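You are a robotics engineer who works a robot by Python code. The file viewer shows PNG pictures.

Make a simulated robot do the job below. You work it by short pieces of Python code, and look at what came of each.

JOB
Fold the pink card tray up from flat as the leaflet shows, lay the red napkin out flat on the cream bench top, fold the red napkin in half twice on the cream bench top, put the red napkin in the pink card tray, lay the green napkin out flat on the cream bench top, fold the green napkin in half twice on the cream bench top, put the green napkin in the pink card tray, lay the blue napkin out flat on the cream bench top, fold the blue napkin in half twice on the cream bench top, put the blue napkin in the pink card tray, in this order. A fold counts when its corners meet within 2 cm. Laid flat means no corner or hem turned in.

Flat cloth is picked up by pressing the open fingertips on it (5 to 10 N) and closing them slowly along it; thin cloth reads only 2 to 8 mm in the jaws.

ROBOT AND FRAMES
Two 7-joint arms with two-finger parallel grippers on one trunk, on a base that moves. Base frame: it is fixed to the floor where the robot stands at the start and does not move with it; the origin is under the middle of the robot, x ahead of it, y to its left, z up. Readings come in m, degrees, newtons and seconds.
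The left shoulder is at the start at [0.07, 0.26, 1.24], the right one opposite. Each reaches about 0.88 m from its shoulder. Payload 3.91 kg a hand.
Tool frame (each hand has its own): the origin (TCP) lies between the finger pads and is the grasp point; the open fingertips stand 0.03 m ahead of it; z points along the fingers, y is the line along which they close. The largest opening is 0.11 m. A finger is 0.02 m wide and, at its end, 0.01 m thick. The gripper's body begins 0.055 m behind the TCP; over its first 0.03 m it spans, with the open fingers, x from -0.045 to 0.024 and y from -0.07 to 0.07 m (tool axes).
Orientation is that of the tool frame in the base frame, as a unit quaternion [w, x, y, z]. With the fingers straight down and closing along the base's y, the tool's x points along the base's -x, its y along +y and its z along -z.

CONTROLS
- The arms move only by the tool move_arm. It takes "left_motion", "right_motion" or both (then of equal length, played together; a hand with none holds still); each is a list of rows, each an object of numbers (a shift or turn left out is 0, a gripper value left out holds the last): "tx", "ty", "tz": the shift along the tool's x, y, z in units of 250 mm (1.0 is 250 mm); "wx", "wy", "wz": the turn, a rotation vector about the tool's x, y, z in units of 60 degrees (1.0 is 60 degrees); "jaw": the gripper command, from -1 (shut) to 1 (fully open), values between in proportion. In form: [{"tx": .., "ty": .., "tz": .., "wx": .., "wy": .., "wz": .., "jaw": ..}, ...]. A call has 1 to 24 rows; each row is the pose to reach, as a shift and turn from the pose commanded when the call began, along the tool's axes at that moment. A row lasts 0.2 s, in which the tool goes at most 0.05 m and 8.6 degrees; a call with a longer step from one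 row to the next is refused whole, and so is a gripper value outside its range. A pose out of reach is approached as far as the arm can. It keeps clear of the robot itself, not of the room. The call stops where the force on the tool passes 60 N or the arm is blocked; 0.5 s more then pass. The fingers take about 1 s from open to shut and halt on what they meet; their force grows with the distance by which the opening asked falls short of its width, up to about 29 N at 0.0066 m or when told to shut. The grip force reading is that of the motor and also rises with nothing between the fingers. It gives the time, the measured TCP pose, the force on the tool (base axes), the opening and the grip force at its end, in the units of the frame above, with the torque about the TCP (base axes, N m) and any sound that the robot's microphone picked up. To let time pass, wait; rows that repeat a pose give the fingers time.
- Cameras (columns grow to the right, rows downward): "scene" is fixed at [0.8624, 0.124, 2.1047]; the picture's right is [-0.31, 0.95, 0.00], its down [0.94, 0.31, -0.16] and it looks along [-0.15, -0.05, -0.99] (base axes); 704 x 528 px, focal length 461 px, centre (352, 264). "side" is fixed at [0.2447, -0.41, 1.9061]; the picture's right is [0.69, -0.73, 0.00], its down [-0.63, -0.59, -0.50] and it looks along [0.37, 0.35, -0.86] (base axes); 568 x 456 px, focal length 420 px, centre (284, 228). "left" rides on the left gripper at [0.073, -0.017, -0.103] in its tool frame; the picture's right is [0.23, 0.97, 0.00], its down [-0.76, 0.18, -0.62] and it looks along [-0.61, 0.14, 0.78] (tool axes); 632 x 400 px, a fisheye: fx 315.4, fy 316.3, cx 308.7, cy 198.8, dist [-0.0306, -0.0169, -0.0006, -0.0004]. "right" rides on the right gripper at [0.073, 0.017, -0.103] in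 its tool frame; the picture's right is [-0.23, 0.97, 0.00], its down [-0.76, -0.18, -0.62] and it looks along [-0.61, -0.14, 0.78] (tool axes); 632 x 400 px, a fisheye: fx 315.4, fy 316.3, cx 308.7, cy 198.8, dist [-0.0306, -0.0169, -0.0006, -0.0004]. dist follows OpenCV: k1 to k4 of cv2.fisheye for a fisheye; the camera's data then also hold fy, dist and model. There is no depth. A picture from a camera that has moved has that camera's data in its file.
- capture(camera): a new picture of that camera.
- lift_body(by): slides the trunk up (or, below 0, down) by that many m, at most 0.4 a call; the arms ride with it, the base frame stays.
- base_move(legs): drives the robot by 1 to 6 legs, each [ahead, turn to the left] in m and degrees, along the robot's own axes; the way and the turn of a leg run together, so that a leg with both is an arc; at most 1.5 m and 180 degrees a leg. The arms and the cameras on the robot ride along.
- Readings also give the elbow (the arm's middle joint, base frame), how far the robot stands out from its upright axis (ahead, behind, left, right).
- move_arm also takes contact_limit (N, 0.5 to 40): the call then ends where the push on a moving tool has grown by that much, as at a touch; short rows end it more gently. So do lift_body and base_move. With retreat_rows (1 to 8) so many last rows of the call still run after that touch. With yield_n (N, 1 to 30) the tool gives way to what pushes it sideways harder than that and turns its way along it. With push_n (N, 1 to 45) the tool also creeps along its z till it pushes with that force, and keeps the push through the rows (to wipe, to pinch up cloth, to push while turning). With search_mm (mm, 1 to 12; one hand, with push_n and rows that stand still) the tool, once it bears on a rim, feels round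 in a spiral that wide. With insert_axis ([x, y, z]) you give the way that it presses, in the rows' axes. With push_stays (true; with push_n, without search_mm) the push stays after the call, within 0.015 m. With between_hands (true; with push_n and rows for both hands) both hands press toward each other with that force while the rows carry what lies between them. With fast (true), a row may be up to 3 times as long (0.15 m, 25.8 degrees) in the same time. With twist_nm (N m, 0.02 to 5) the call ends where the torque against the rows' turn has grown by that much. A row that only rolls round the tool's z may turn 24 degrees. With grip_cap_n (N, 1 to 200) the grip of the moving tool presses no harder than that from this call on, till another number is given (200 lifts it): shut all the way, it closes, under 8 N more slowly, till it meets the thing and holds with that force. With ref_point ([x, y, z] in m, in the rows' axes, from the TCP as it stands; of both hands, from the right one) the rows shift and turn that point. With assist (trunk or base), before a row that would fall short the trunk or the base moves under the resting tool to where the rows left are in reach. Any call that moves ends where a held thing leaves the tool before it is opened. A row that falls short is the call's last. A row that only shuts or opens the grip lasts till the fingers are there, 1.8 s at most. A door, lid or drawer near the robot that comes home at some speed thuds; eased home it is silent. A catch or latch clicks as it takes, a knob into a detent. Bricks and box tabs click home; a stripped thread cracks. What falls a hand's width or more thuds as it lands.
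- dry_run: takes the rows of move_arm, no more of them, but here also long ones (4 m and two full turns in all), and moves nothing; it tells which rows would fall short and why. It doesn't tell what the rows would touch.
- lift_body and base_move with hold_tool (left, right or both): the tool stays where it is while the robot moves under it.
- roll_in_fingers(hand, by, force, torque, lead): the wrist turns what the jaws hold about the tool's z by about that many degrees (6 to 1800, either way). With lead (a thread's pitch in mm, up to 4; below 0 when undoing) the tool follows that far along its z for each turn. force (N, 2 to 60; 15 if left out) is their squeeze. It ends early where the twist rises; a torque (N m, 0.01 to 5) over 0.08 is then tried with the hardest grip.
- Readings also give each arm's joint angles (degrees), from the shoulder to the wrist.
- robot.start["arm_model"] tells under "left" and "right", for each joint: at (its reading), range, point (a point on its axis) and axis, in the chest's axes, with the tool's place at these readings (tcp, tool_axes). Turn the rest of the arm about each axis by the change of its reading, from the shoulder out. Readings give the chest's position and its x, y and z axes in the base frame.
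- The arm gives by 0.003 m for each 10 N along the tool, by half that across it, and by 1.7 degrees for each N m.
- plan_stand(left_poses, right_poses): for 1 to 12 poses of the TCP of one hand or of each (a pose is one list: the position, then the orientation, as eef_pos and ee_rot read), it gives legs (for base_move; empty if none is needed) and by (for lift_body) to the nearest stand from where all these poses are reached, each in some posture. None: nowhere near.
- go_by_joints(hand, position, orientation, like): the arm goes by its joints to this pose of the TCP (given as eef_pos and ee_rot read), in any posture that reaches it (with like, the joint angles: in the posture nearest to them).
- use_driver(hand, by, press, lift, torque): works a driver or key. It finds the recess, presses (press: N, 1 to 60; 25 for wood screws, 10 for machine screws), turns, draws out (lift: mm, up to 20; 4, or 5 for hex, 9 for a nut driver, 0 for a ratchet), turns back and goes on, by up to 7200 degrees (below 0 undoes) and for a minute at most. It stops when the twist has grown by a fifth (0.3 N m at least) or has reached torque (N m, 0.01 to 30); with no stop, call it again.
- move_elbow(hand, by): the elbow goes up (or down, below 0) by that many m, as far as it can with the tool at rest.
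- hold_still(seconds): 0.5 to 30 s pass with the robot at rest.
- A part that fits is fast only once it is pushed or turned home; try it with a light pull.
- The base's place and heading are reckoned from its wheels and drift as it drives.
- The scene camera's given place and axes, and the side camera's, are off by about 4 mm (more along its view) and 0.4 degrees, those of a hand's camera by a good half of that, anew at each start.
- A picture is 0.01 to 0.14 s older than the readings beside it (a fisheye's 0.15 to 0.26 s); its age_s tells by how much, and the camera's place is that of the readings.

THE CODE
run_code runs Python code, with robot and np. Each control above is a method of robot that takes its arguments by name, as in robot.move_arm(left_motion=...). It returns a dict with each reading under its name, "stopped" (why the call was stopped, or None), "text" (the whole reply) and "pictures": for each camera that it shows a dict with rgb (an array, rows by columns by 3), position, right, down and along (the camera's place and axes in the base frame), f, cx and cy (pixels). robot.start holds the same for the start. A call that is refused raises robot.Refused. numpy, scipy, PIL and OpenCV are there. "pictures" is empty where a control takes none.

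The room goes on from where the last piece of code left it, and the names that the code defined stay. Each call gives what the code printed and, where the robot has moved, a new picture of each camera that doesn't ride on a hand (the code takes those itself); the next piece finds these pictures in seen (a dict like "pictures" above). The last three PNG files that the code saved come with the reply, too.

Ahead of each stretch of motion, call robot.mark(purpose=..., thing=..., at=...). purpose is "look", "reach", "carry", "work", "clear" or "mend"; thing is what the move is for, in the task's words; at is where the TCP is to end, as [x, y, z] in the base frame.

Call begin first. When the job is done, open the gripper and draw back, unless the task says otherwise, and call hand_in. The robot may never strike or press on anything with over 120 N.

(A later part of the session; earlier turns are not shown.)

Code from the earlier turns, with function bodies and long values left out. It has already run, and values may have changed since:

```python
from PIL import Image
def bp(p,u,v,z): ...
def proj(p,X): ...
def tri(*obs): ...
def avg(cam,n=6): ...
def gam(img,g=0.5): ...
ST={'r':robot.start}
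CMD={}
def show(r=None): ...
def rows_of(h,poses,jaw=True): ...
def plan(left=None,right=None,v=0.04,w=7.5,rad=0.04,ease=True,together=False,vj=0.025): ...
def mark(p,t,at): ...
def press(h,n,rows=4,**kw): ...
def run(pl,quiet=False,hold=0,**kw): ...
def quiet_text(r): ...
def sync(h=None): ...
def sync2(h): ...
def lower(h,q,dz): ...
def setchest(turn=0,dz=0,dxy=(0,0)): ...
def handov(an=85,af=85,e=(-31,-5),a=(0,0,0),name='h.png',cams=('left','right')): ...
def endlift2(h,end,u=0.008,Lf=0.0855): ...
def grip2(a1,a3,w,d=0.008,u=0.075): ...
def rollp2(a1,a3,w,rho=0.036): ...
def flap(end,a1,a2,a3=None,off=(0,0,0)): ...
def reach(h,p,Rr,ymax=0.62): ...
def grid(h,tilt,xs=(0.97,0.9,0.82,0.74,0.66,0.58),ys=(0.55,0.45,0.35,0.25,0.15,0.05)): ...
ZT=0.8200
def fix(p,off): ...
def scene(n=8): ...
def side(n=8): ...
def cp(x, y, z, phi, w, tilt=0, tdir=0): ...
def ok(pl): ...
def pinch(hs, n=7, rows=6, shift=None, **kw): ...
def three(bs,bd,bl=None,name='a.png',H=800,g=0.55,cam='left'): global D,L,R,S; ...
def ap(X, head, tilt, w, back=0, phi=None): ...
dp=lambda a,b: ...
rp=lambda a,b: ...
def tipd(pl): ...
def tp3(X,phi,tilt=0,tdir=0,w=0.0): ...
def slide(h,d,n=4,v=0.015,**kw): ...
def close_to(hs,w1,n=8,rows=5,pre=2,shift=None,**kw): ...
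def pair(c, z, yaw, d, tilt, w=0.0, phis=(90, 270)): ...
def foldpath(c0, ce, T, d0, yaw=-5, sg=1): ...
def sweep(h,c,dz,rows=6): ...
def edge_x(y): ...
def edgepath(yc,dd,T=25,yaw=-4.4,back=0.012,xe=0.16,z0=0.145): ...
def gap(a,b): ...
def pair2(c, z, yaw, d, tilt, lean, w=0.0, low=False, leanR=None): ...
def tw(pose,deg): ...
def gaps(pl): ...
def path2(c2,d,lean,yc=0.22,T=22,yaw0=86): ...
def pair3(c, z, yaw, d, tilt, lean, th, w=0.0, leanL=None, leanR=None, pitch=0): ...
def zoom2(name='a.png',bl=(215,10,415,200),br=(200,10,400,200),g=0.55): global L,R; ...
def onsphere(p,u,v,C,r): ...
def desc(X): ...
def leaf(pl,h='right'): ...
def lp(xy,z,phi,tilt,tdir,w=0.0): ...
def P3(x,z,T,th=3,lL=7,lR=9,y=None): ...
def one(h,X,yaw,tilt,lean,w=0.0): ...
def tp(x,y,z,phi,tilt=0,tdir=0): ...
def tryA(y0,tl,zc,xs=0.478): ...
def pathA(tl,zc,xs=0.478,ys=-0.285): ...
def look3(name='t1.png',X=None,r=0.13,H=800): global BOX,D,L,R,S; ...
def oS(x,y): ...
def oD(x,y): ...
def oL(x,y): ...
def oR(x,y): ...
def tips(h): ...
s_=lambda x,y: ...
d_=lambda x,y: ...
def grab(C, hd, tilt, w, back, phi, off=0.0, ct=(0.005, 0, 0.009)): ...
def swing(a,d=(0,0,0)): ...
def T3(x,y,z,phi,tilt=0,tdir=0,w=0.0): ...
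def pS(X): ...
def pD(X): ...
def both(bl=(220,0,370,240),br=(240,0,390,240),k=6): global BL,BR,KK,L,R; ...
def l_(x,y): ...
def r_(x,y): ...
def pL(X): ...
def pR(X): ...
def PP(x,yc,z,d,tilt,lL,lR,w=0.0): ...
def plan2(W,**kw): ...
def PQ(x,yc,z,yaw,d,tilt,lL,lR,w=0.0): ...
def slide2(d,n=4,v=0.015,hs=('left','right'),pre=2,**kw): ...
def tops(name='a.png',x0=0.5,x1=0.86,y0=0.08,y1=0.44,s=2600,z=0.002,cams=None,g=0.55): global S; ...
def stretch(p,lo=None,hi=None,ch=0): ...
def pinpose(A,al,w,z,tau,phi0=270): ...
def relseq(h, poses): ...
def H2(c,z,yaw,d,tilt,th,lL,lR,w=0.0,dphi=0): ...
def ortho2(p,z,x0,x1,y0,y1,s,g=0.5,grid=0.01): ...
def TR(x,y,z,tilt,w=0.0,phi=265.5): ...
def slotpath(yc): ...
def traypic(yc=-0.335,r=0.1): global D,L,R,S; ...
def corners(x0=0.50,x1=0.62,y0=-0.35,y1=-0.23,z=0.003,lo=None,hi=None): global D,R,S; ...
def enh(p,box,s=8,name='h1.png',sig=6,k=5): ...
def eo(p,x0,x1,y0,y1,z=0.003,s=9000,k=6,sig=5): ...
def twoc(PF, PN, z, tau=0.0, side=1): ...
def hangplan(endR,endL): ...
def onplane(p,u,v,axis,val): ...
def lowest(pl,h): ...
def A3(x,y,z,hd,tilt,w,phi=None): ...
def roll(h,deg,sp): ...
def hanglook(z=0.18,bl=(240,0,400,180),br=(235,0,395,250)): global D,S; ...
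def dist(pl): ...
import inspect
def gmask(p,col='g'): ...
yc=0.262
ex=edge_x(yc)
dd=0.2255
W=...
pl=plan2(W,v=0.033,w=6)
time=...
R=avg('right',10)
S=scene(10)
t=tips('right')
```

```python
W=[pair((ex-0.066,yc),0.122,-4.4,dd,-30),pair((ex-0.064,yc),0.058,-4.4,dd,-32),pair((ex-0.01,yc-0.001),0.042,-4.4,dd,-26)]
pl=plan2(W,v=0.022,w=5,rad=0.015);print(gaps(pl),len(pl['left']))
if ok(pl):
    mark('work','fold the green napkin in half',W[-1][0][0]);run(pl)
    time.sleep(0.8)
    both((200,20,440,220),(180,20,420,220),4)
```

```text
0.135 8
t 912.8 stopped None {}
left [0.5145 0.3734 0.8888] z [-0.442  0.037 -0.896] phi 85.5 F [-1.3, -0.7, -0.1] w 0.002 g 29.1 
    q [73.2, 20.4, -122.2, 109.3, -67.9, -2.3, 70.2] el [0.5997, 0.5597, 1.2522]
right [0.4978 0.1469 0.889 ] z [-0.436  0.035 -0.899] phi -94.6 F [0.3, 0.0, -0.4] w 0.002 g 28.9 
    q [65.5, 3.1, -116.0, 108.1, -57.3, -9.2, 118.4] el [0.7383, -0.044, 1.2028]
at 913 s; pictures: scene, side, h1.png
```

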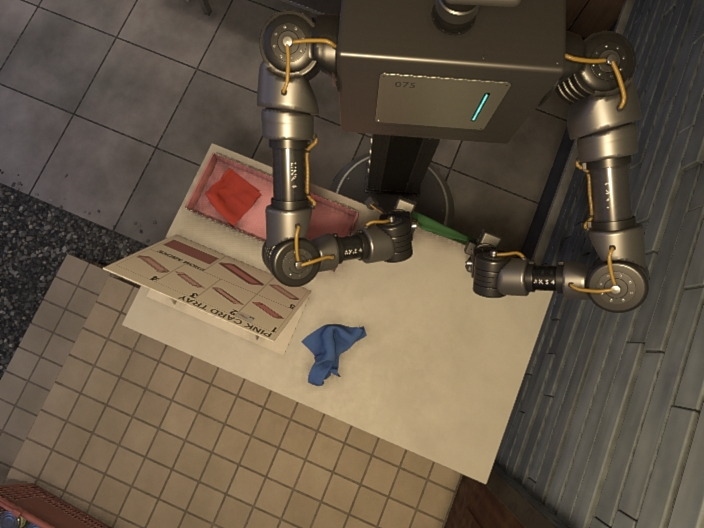

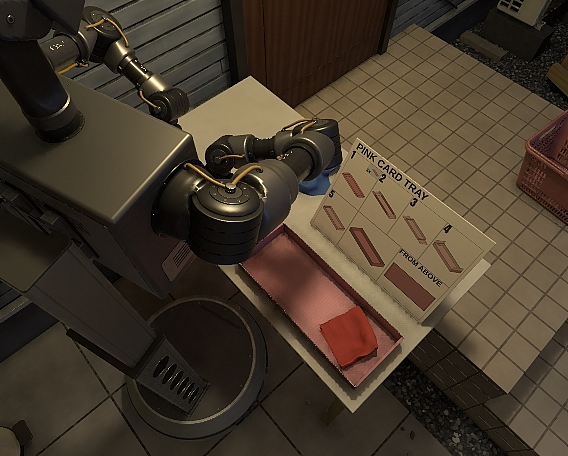

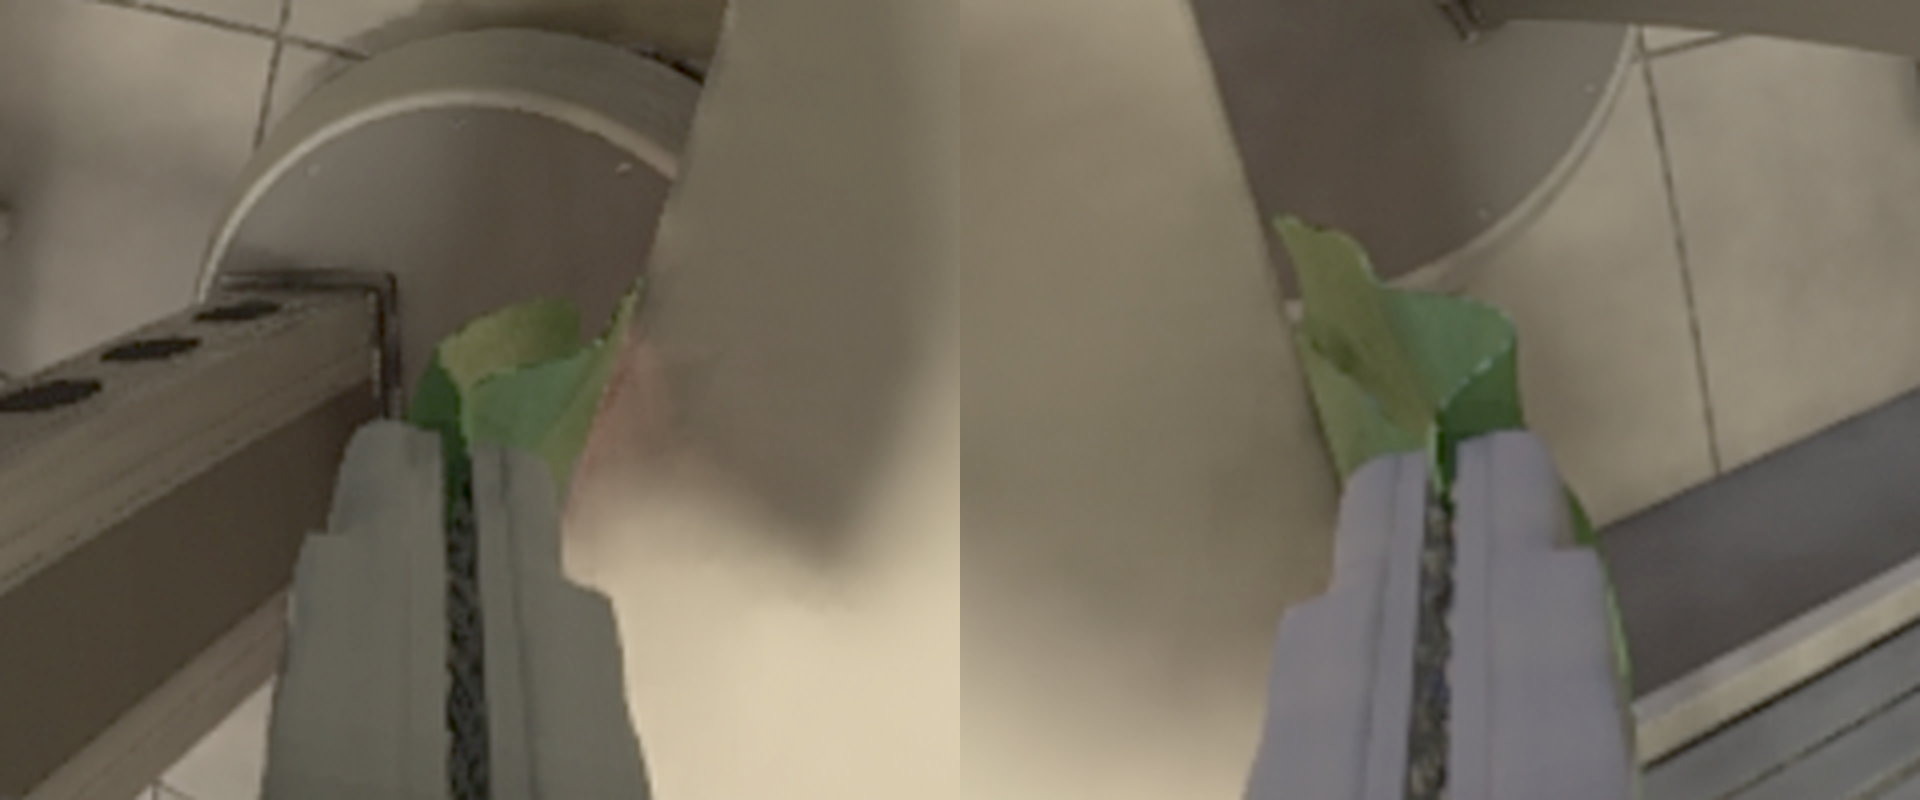

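```python
W=[pair((ex+0.035,yc-0.004),0.034,-4.4,dd,-18),pair((ex+0.11,yc-0.008),0.022,-4.4,dd,-4),pair((ex+0.195,yc-0.014),0.014,-4.4,dd,8)]
pl=plan2(W,v=0.023,w=5,rad=0.02);print(gaps(pl),leaf(pl))
if ok(pl):
    mark('work','fold the green napkin in half',W[-1][0][0]);run(pl)
    L=avg('left',12);R=avg('right',12);S=scene(8)
    a=Image.fromarray(gam(L['rgb'],0.5)).crop((90,70,340,230)).resize((1500,960),Image.LANCZOS);b=Image.fromarray(gam(R['rgb'],0.5)).crop((280,60,530,220)).resize((1500,960),Image.LANCZOS)
    im=Image.new('RGB',(1500,1920));im.paste(a,(0,0));im.paste(b,(0,960));im.save('h1.png')
    ims=[ortho2(p,0.003,0.55,0.75,0.10,0.40,2100,0.6,0.02) for p in (S,L,R)]
    im=Image.new('RGB',(sum(i.width for i in ims),ims[0].height))
    for k,i in enumerate(ims): im.paste(i,(k*i.width,0))
    im.save('a.png')
```

```text
0.135 0.189
t 915.9 stopped None {}
left [0.7019 0.3614 0.8644] z [ 0.13  -0.008 -0.992] phi 85.3 F [-0.8, -0.6, 0.4] w 0.002 g 28.7 
    q [74.6, 19.0, -120.0, 94.8, -51.5, -23.6, 54.8] el [0.6058, 0.5524, 1.2598]
right [0.686  0.1343 0.8626] z [ 0.135 -0.011 -0.991] phi -94.5 F [0.0, 0.4, -0.4] w 0.002 g 28.7 
    q [74.2, 1.6, -124.0, 98.0, -61.2, -27.4, 114.7] el [0.7583, -0.0322, 1.2504]
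at 916 s; pictures: scene, side, h1.png, a.png
```

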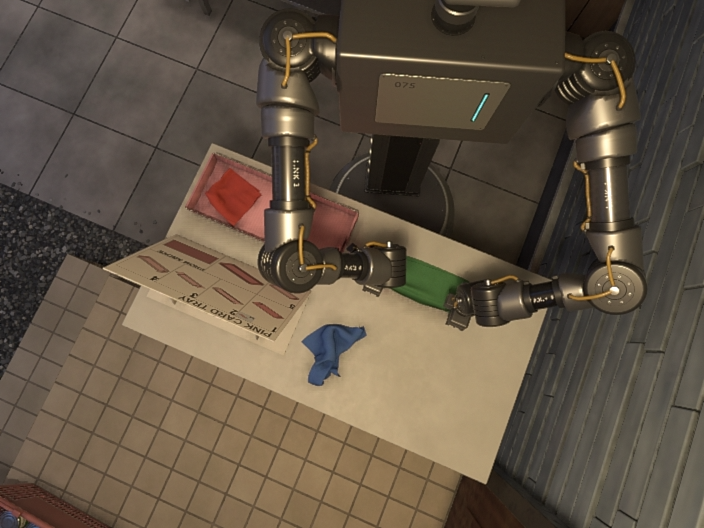

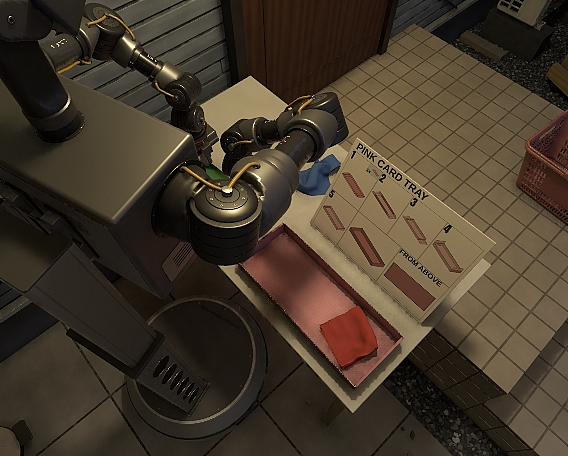

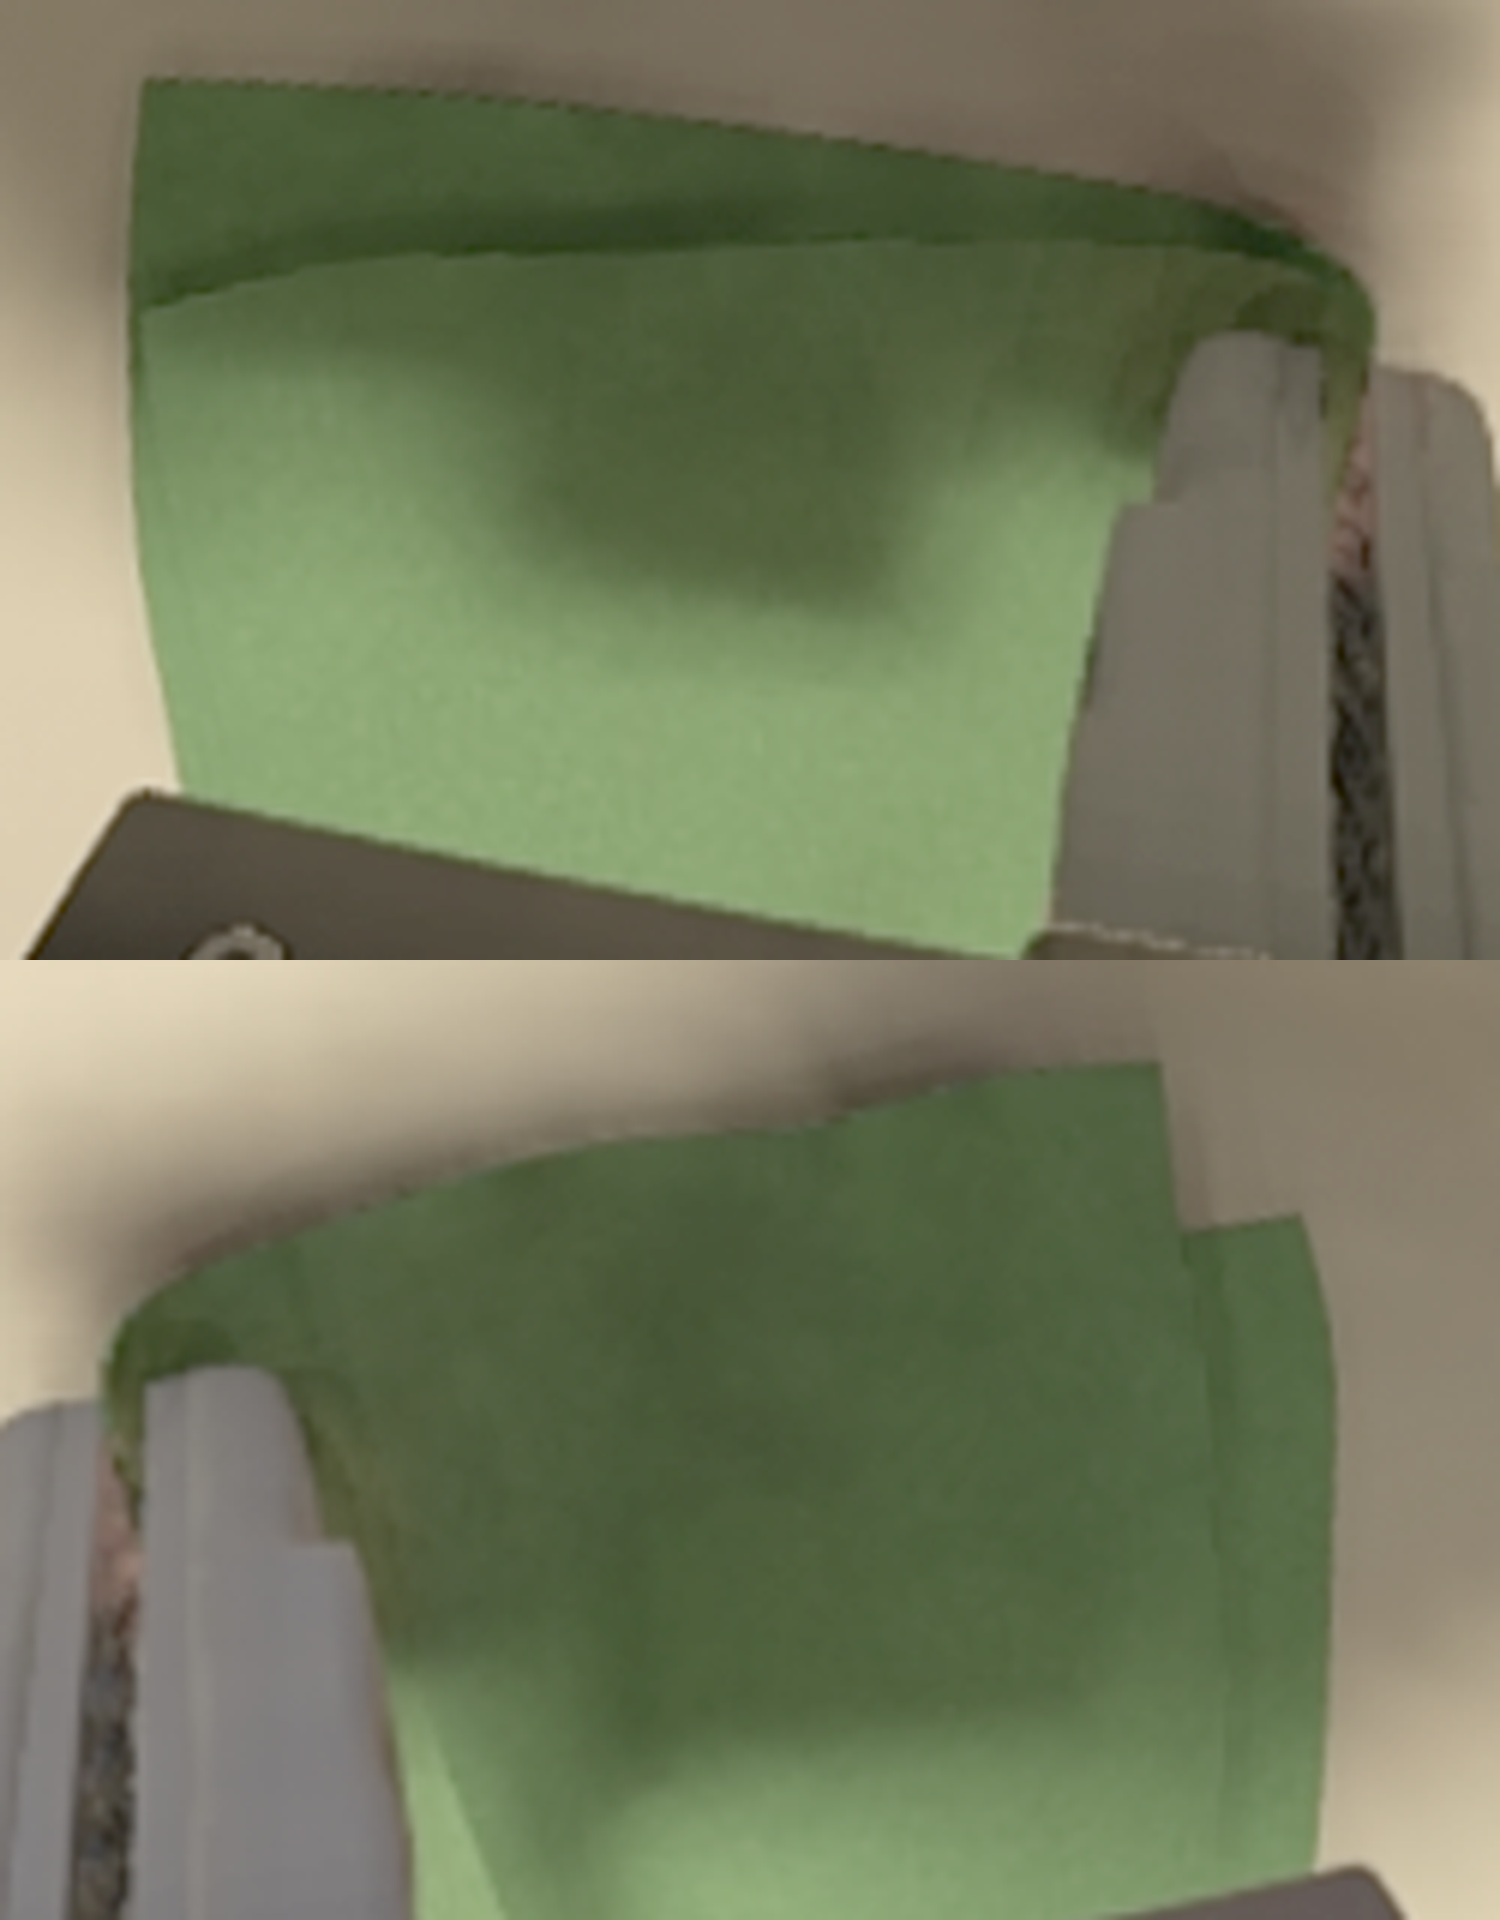

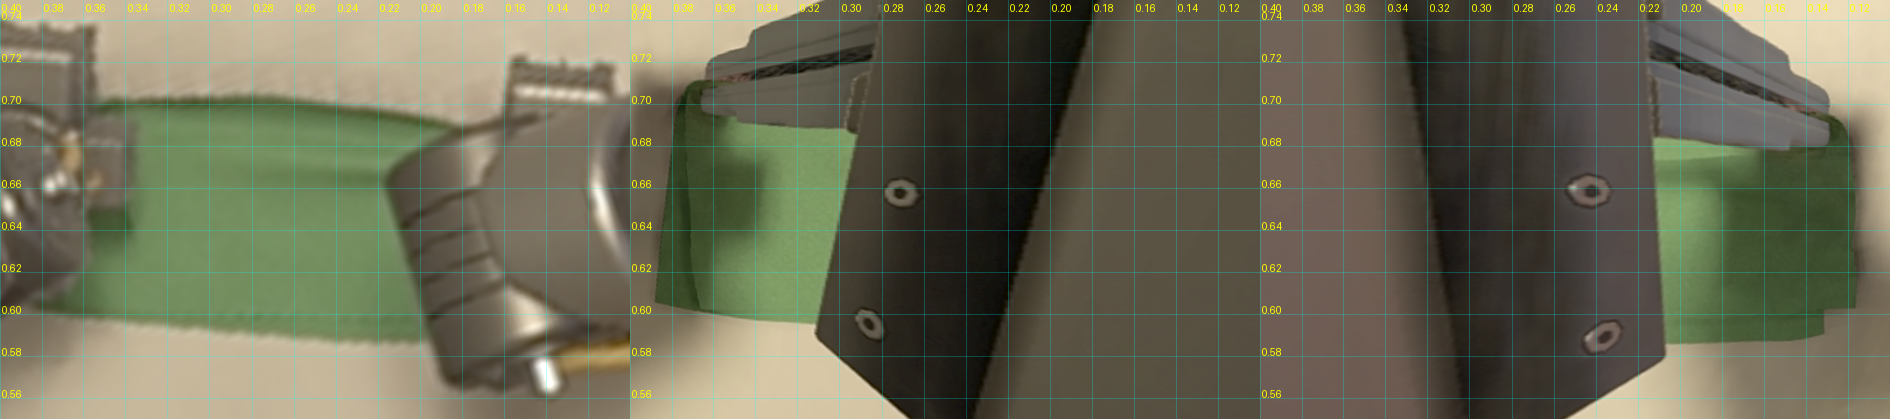

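```python
c=np.array([ex+0.195,yc-0.014])
W=[pair(c+[0.006,0],0.012,-4.4,dd,8,0.026),pair(c+[0.03,-0.002],0.016,-4.4,dd,8,0.03),pair(c+[0.026,-0.002],0.055,-4.4,0.235,4,0.036),pair(c+[-0.045,0.003],0.07,-4.4,0.24,0,0.04)]
pl=plan2(W,v=0.025,w=5,rad=0.015,vj=0.012)
if ok(pl):
    mark('clear','green napkin',W[-1][0][0]);run(pl)
def ends(x0=0.56,x1=0.76,yl=(0.30,0.41),yr=(0.09,0.20),z=0.003,s=5000,name='a.png'):
    global L,R,S
    L=avg('left',12);R=avg('right',12);S=scene(8)
    ims=[ortho2(L,z,x0,x1,*yl,s,0.5,0.01),ortho2(R,z,x0,x1,*yr,s,0.5,0.01)]
    im=Image.new('RGB',(sum(i.width for i in ims),ims[0].height))
    for k,i in enumerate(ims): im.paste(i,(k*ims[0].width,0))
    im.save(name)
ends()
a=Image.fromarray(gam(L['rgb'],0.5)).crop((160,50,440,200)).resize((1680,900),Image.LANCZOS);b=Image.fromarray(gam(R['rgb'],0.5)).crop((190,50,470,200)).resize((1680,900),Image.LANCZOS)
im=Image.new('RGB',(1680,1800));im.paste(a,(0,0));im.paste(b,(0,900));im.save('h1.png')
ortho2(S,0.003,0.55,0.76,0.09,0.41,4000,0.6,0.02).save('c.png')
```

```text
t 919.1 stopped None {}
left [0.662  0.373  0.9196] z [-0.006  0.003 -1.   ] phi 85.4 F [0.1, 0.1, -0.5] w 0.0399 g 0.1 
    q [80.8, 21.8, -118.0, 105.8, -61.8, -16.3, 64.0] el [0.6091, 0.5689, 1.2992]
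right [0.6439 0.1307 0.9191] z [-0.001  0.001 -1.   ] phi -94.6 F [-0.4, -0.3, -1.3] w 0.04 g 0.1 
    q [79.3, 3.3, -119.6, 110.1, -64.6, -20.2, 123.1] el [0.7741, -0.0385, 1.2851]
at 919 s; pictures: scene, side, a.png, h1.png, c.png
```

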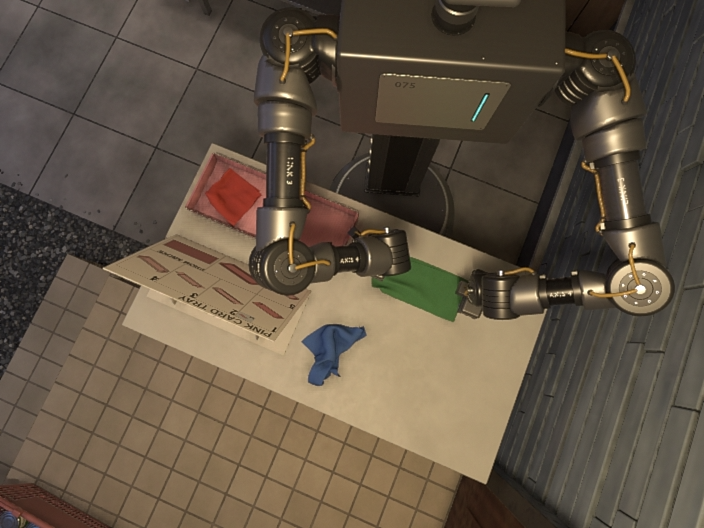

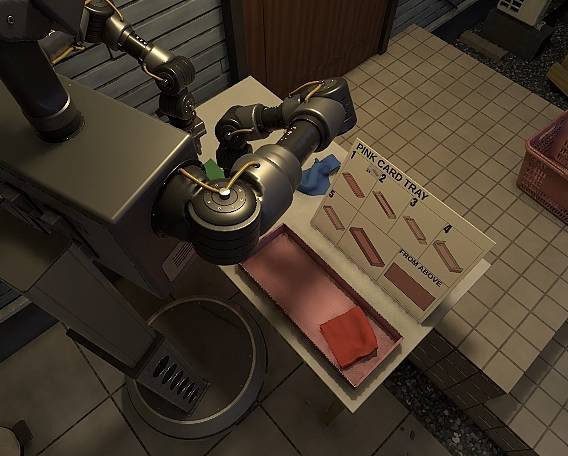

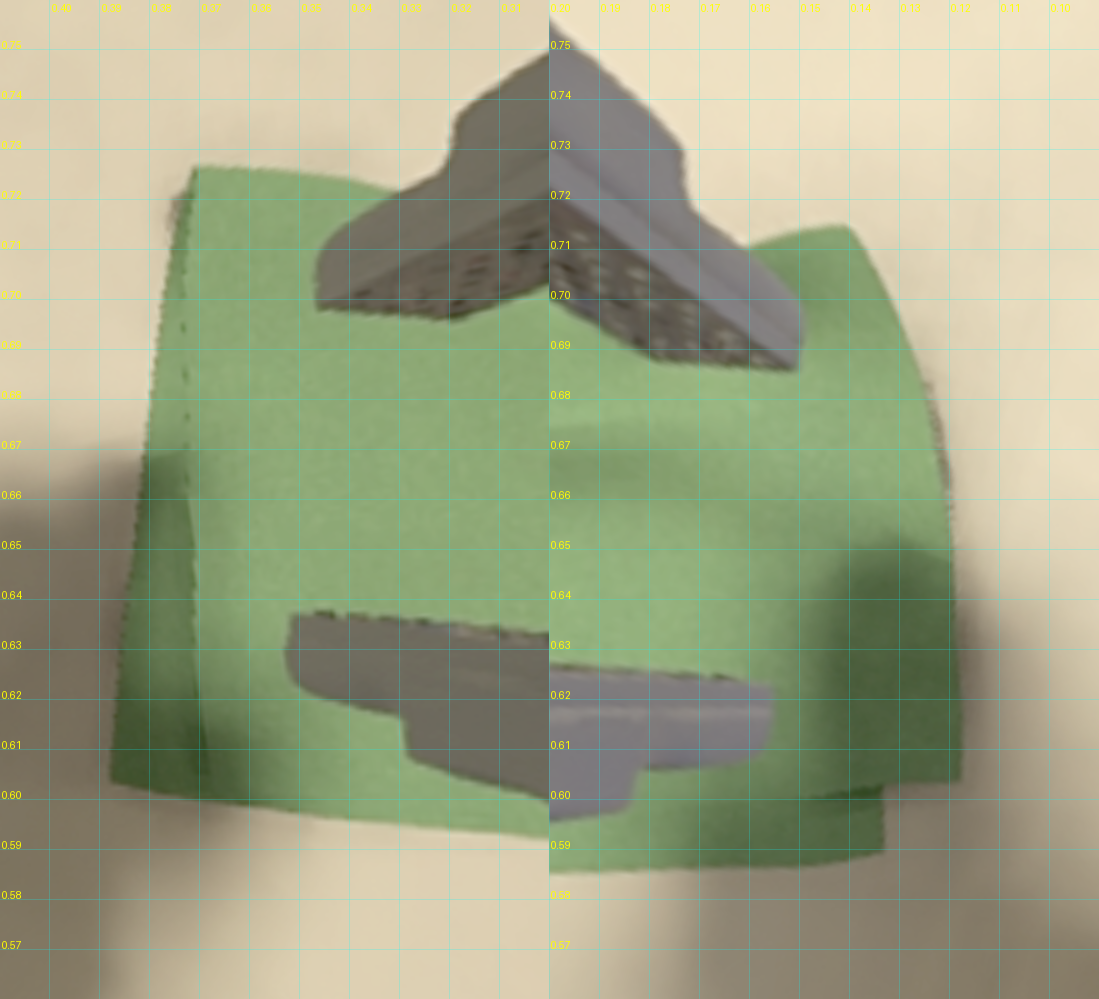

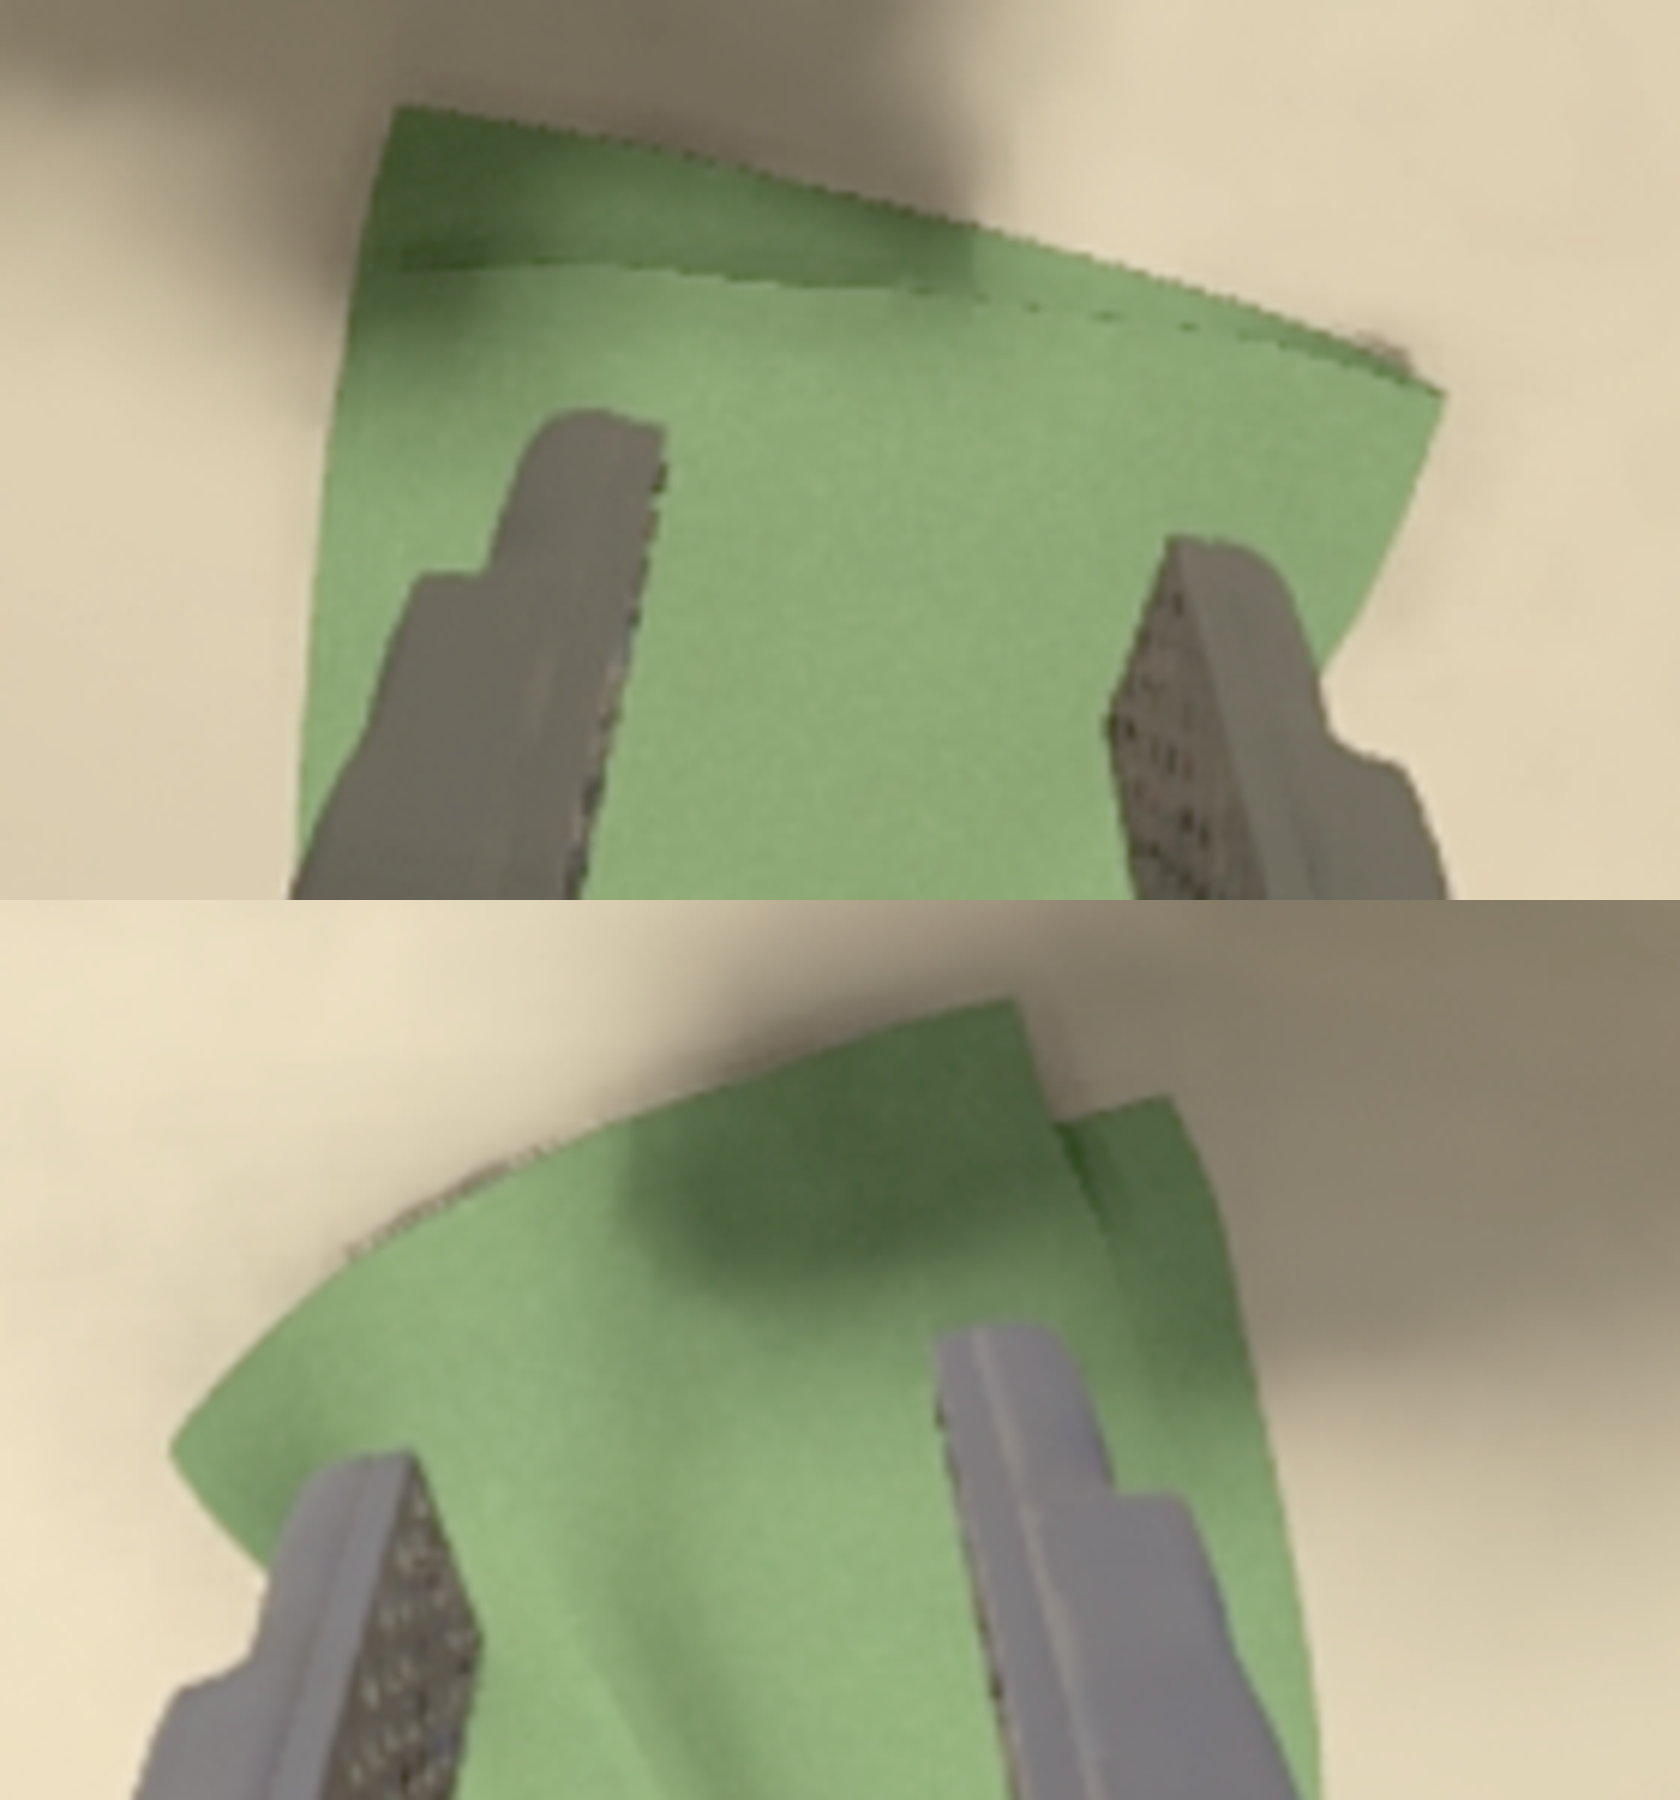

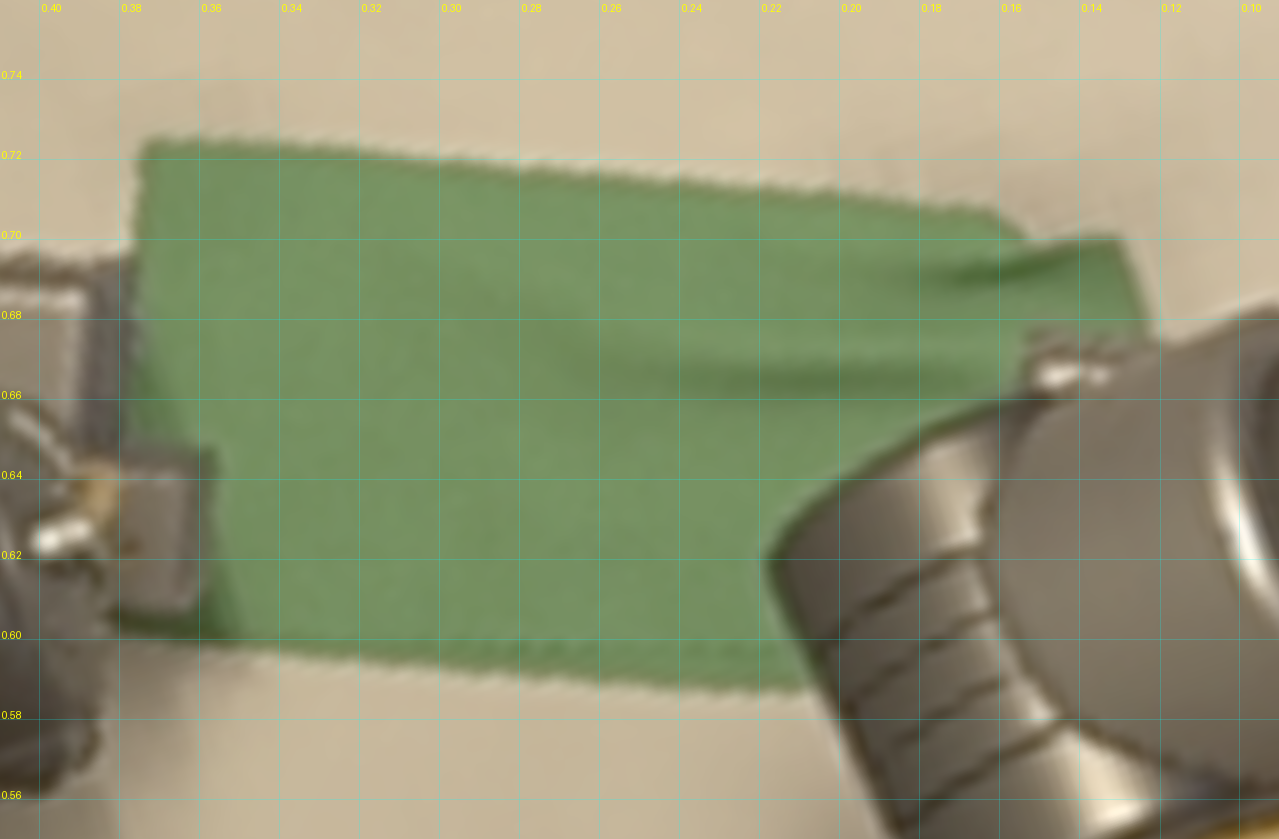

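```python
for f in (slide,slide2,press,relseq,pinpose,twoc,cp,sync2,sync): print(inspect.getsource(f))
print(tri((S,*proj(S,[0.70,0.131,ZT+0.003])),(R,190+170/6,50+550/6))-[0,0,ZT])
```

```text
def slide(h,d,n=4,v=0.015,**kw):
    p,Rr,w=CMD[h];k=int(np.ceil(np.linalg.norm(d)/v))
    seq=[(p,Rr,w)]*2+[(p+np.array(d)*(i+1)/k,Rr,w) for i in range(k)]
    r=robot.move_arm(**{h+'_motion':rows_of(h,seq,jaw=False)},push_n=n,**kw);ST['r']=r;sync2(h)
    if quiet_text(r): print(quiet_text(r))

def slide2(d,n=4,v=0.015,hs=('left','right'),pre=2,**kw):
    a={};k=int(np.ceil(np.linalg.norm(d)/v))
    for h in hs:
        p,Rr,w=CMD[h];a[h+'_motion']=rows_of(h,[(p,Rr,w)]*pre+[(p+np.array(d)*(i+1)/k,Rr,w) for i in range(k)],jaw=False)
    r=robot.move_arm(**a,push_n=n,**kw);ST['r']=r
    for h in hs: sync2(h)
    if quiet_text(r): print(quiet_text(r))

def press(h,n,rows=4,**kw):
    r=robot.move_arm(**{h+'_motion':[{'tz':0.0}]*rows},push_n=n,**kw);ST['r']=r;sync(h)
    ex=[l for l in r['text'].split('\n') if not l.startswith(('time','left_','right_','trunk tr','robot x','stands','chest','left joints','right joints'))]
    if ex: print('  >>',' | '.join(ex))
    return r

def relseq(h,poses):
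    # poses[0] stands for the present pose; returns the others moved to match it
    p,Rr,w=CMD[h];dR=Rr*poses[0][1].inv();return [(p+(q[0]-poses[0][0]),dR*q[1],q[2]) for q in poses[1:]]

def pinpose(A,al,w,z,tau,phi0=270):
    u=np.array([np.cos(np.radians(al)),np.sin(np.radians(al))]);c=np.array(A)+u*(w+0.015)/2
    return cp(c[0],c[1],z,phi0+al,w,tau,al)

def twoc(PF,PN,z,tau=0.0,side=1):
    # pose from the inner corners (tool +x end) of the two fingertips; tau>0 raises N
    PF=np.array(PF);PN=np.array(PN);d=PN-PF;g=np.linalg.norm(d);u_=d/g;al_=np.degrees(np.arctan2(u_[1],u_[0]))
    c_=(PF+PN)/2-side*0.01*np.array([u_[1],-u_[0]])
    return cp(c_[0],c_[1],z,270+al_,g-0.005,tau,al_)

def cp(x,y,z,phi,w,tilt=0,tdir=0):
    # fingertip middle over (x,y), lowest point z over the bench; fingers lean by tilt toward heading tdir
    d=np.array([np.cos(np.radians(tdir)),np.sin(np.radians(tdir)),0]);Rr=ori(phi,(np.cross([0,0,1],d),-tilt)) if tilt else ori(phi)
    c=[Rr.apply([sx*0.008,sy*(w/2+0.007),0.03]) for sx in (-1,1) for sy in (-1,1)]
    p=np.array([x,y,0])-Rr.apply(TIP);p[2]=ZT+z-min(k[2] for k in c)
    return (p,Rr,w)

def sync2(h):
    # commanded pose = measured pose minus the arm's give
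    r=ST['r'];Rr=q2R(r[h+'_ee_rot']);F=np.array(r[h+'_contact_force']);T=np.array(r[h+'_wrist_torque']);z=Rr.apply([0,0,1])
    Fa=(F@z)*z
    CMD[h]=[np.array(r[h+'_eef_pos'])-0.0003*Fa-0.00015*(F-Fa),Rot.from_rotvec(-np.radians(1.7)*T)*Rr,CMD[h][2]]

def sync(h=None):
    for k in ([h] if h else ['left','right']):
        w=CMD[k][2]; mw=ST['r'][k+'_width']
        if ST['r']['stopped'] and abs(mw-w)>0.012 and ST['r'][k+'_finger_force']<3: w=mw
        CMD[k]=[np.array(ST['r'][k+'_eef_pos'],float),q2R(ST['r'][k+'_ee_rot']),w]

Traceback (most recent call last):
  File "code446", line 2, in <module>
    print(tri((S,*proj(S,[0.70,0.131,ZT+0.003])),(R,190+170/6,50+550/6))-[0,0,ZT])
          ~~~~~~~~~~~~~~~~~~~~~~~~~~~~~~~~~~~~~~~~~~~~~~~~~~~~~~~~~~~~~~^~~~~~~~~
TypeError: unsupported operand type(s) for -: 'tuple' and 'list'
at 919 s; pictures: none, as the robot has not moved
```

```python
def slide3(ds,n=5,k=4,pre=2,**kw):
    a={}
    for h,d in ds.items():
        p,Rr,w=CMD[h];a[h+'_motion']=rows_of(h,[(p,Rr,w)]*pre+[(p+np.array([d[0],d[1],0])*(i+1)/k,Rr,w) for i in range(k)],jaw=False)
    r=robot.move_arm(**a,push_n=n,**kw);ST['r']=r
    for h in ds: sync2(h)
    if quiet_text(r): print(quiet_text(r))
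l1=cp(0.620,0.354,0.006,86,0.003);r1=cp(0.620,0.144,0.006,266,0.003)
pl=plan(left=[cp(0.624,0.356,0.03,86,0.005),l1],right=[cp(0.622,0.143,0.03,266,0.005),r1],v=0.025,together=True);print(gaps(pl))
if ok(pl):
    mark('mend','green napkin',l1[0]);run(pl,quiet=True)
    print(tips('left'),tips('right'))
    slide3({'left':(0.0,0.019),'right':(-0.0155,0.0155)},n=5,k=4,pre=3);show()
    print(tips('left'),tips('right'))
def endpics(bl=(160,50,440,200),br=(190,50,470,200),**kw):
    ends(**kw)
    a=Image.fromarray(gam(L['rgb'],0.5)).crop(bl);b=Image.fromarray(gam(R['rgb'],0.5)).crop(br)
    a=a.resize((a.width*5,a.height*5),Image.LANCZOS);b=b.resize((b.width*5,b.height*5),Image.LANCZOS)
    im=Image.new('RGB',(max(a.width,b.width),a.height+b.height));im.paste(a,(0,0));im.paste(b,(0,a.height));im.save('h1.png')
    ortho2(S,0.003,0.55,0.76,0.09,0.41,3500,0.6,0.02).save('c.png')
endpics((230,60,580,220),(60,60,410,220))
```

```text
0.119
[0.621  0.3544 0.8251] [0.621  0.1445 0.8255]
t 922.4 stopped None {}
left [0.6212 0.3729 0.8525] z [-0.004 -0.001 -1.   ] phi 85.9 F [-0.1, -0.9, 5.1] w 0.0018 g 0.1 
    q [72.2, 22.3, -121.6, 103.3, -55.5, -24.1, 60.5] el [0.5925, 0.5698, 1.2454]
right [0.605  0.1599 0.8518] z [-0.001 -0.001 -1.   ] phi -94.1 F [0.9, 0.0, 4.1] w 0.002 g 0.1 
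    q [69.5, -2.9, -122.2, 99.1, -62.2, -24.9, 119.3] el [0.7409, -0.0062, 1.2231]
[0.6211 0.3729 0.8225] [0.605  0.1599 0.8218]
at 922 s; pictures: scene, side, a.png, h1.png, c.png
```

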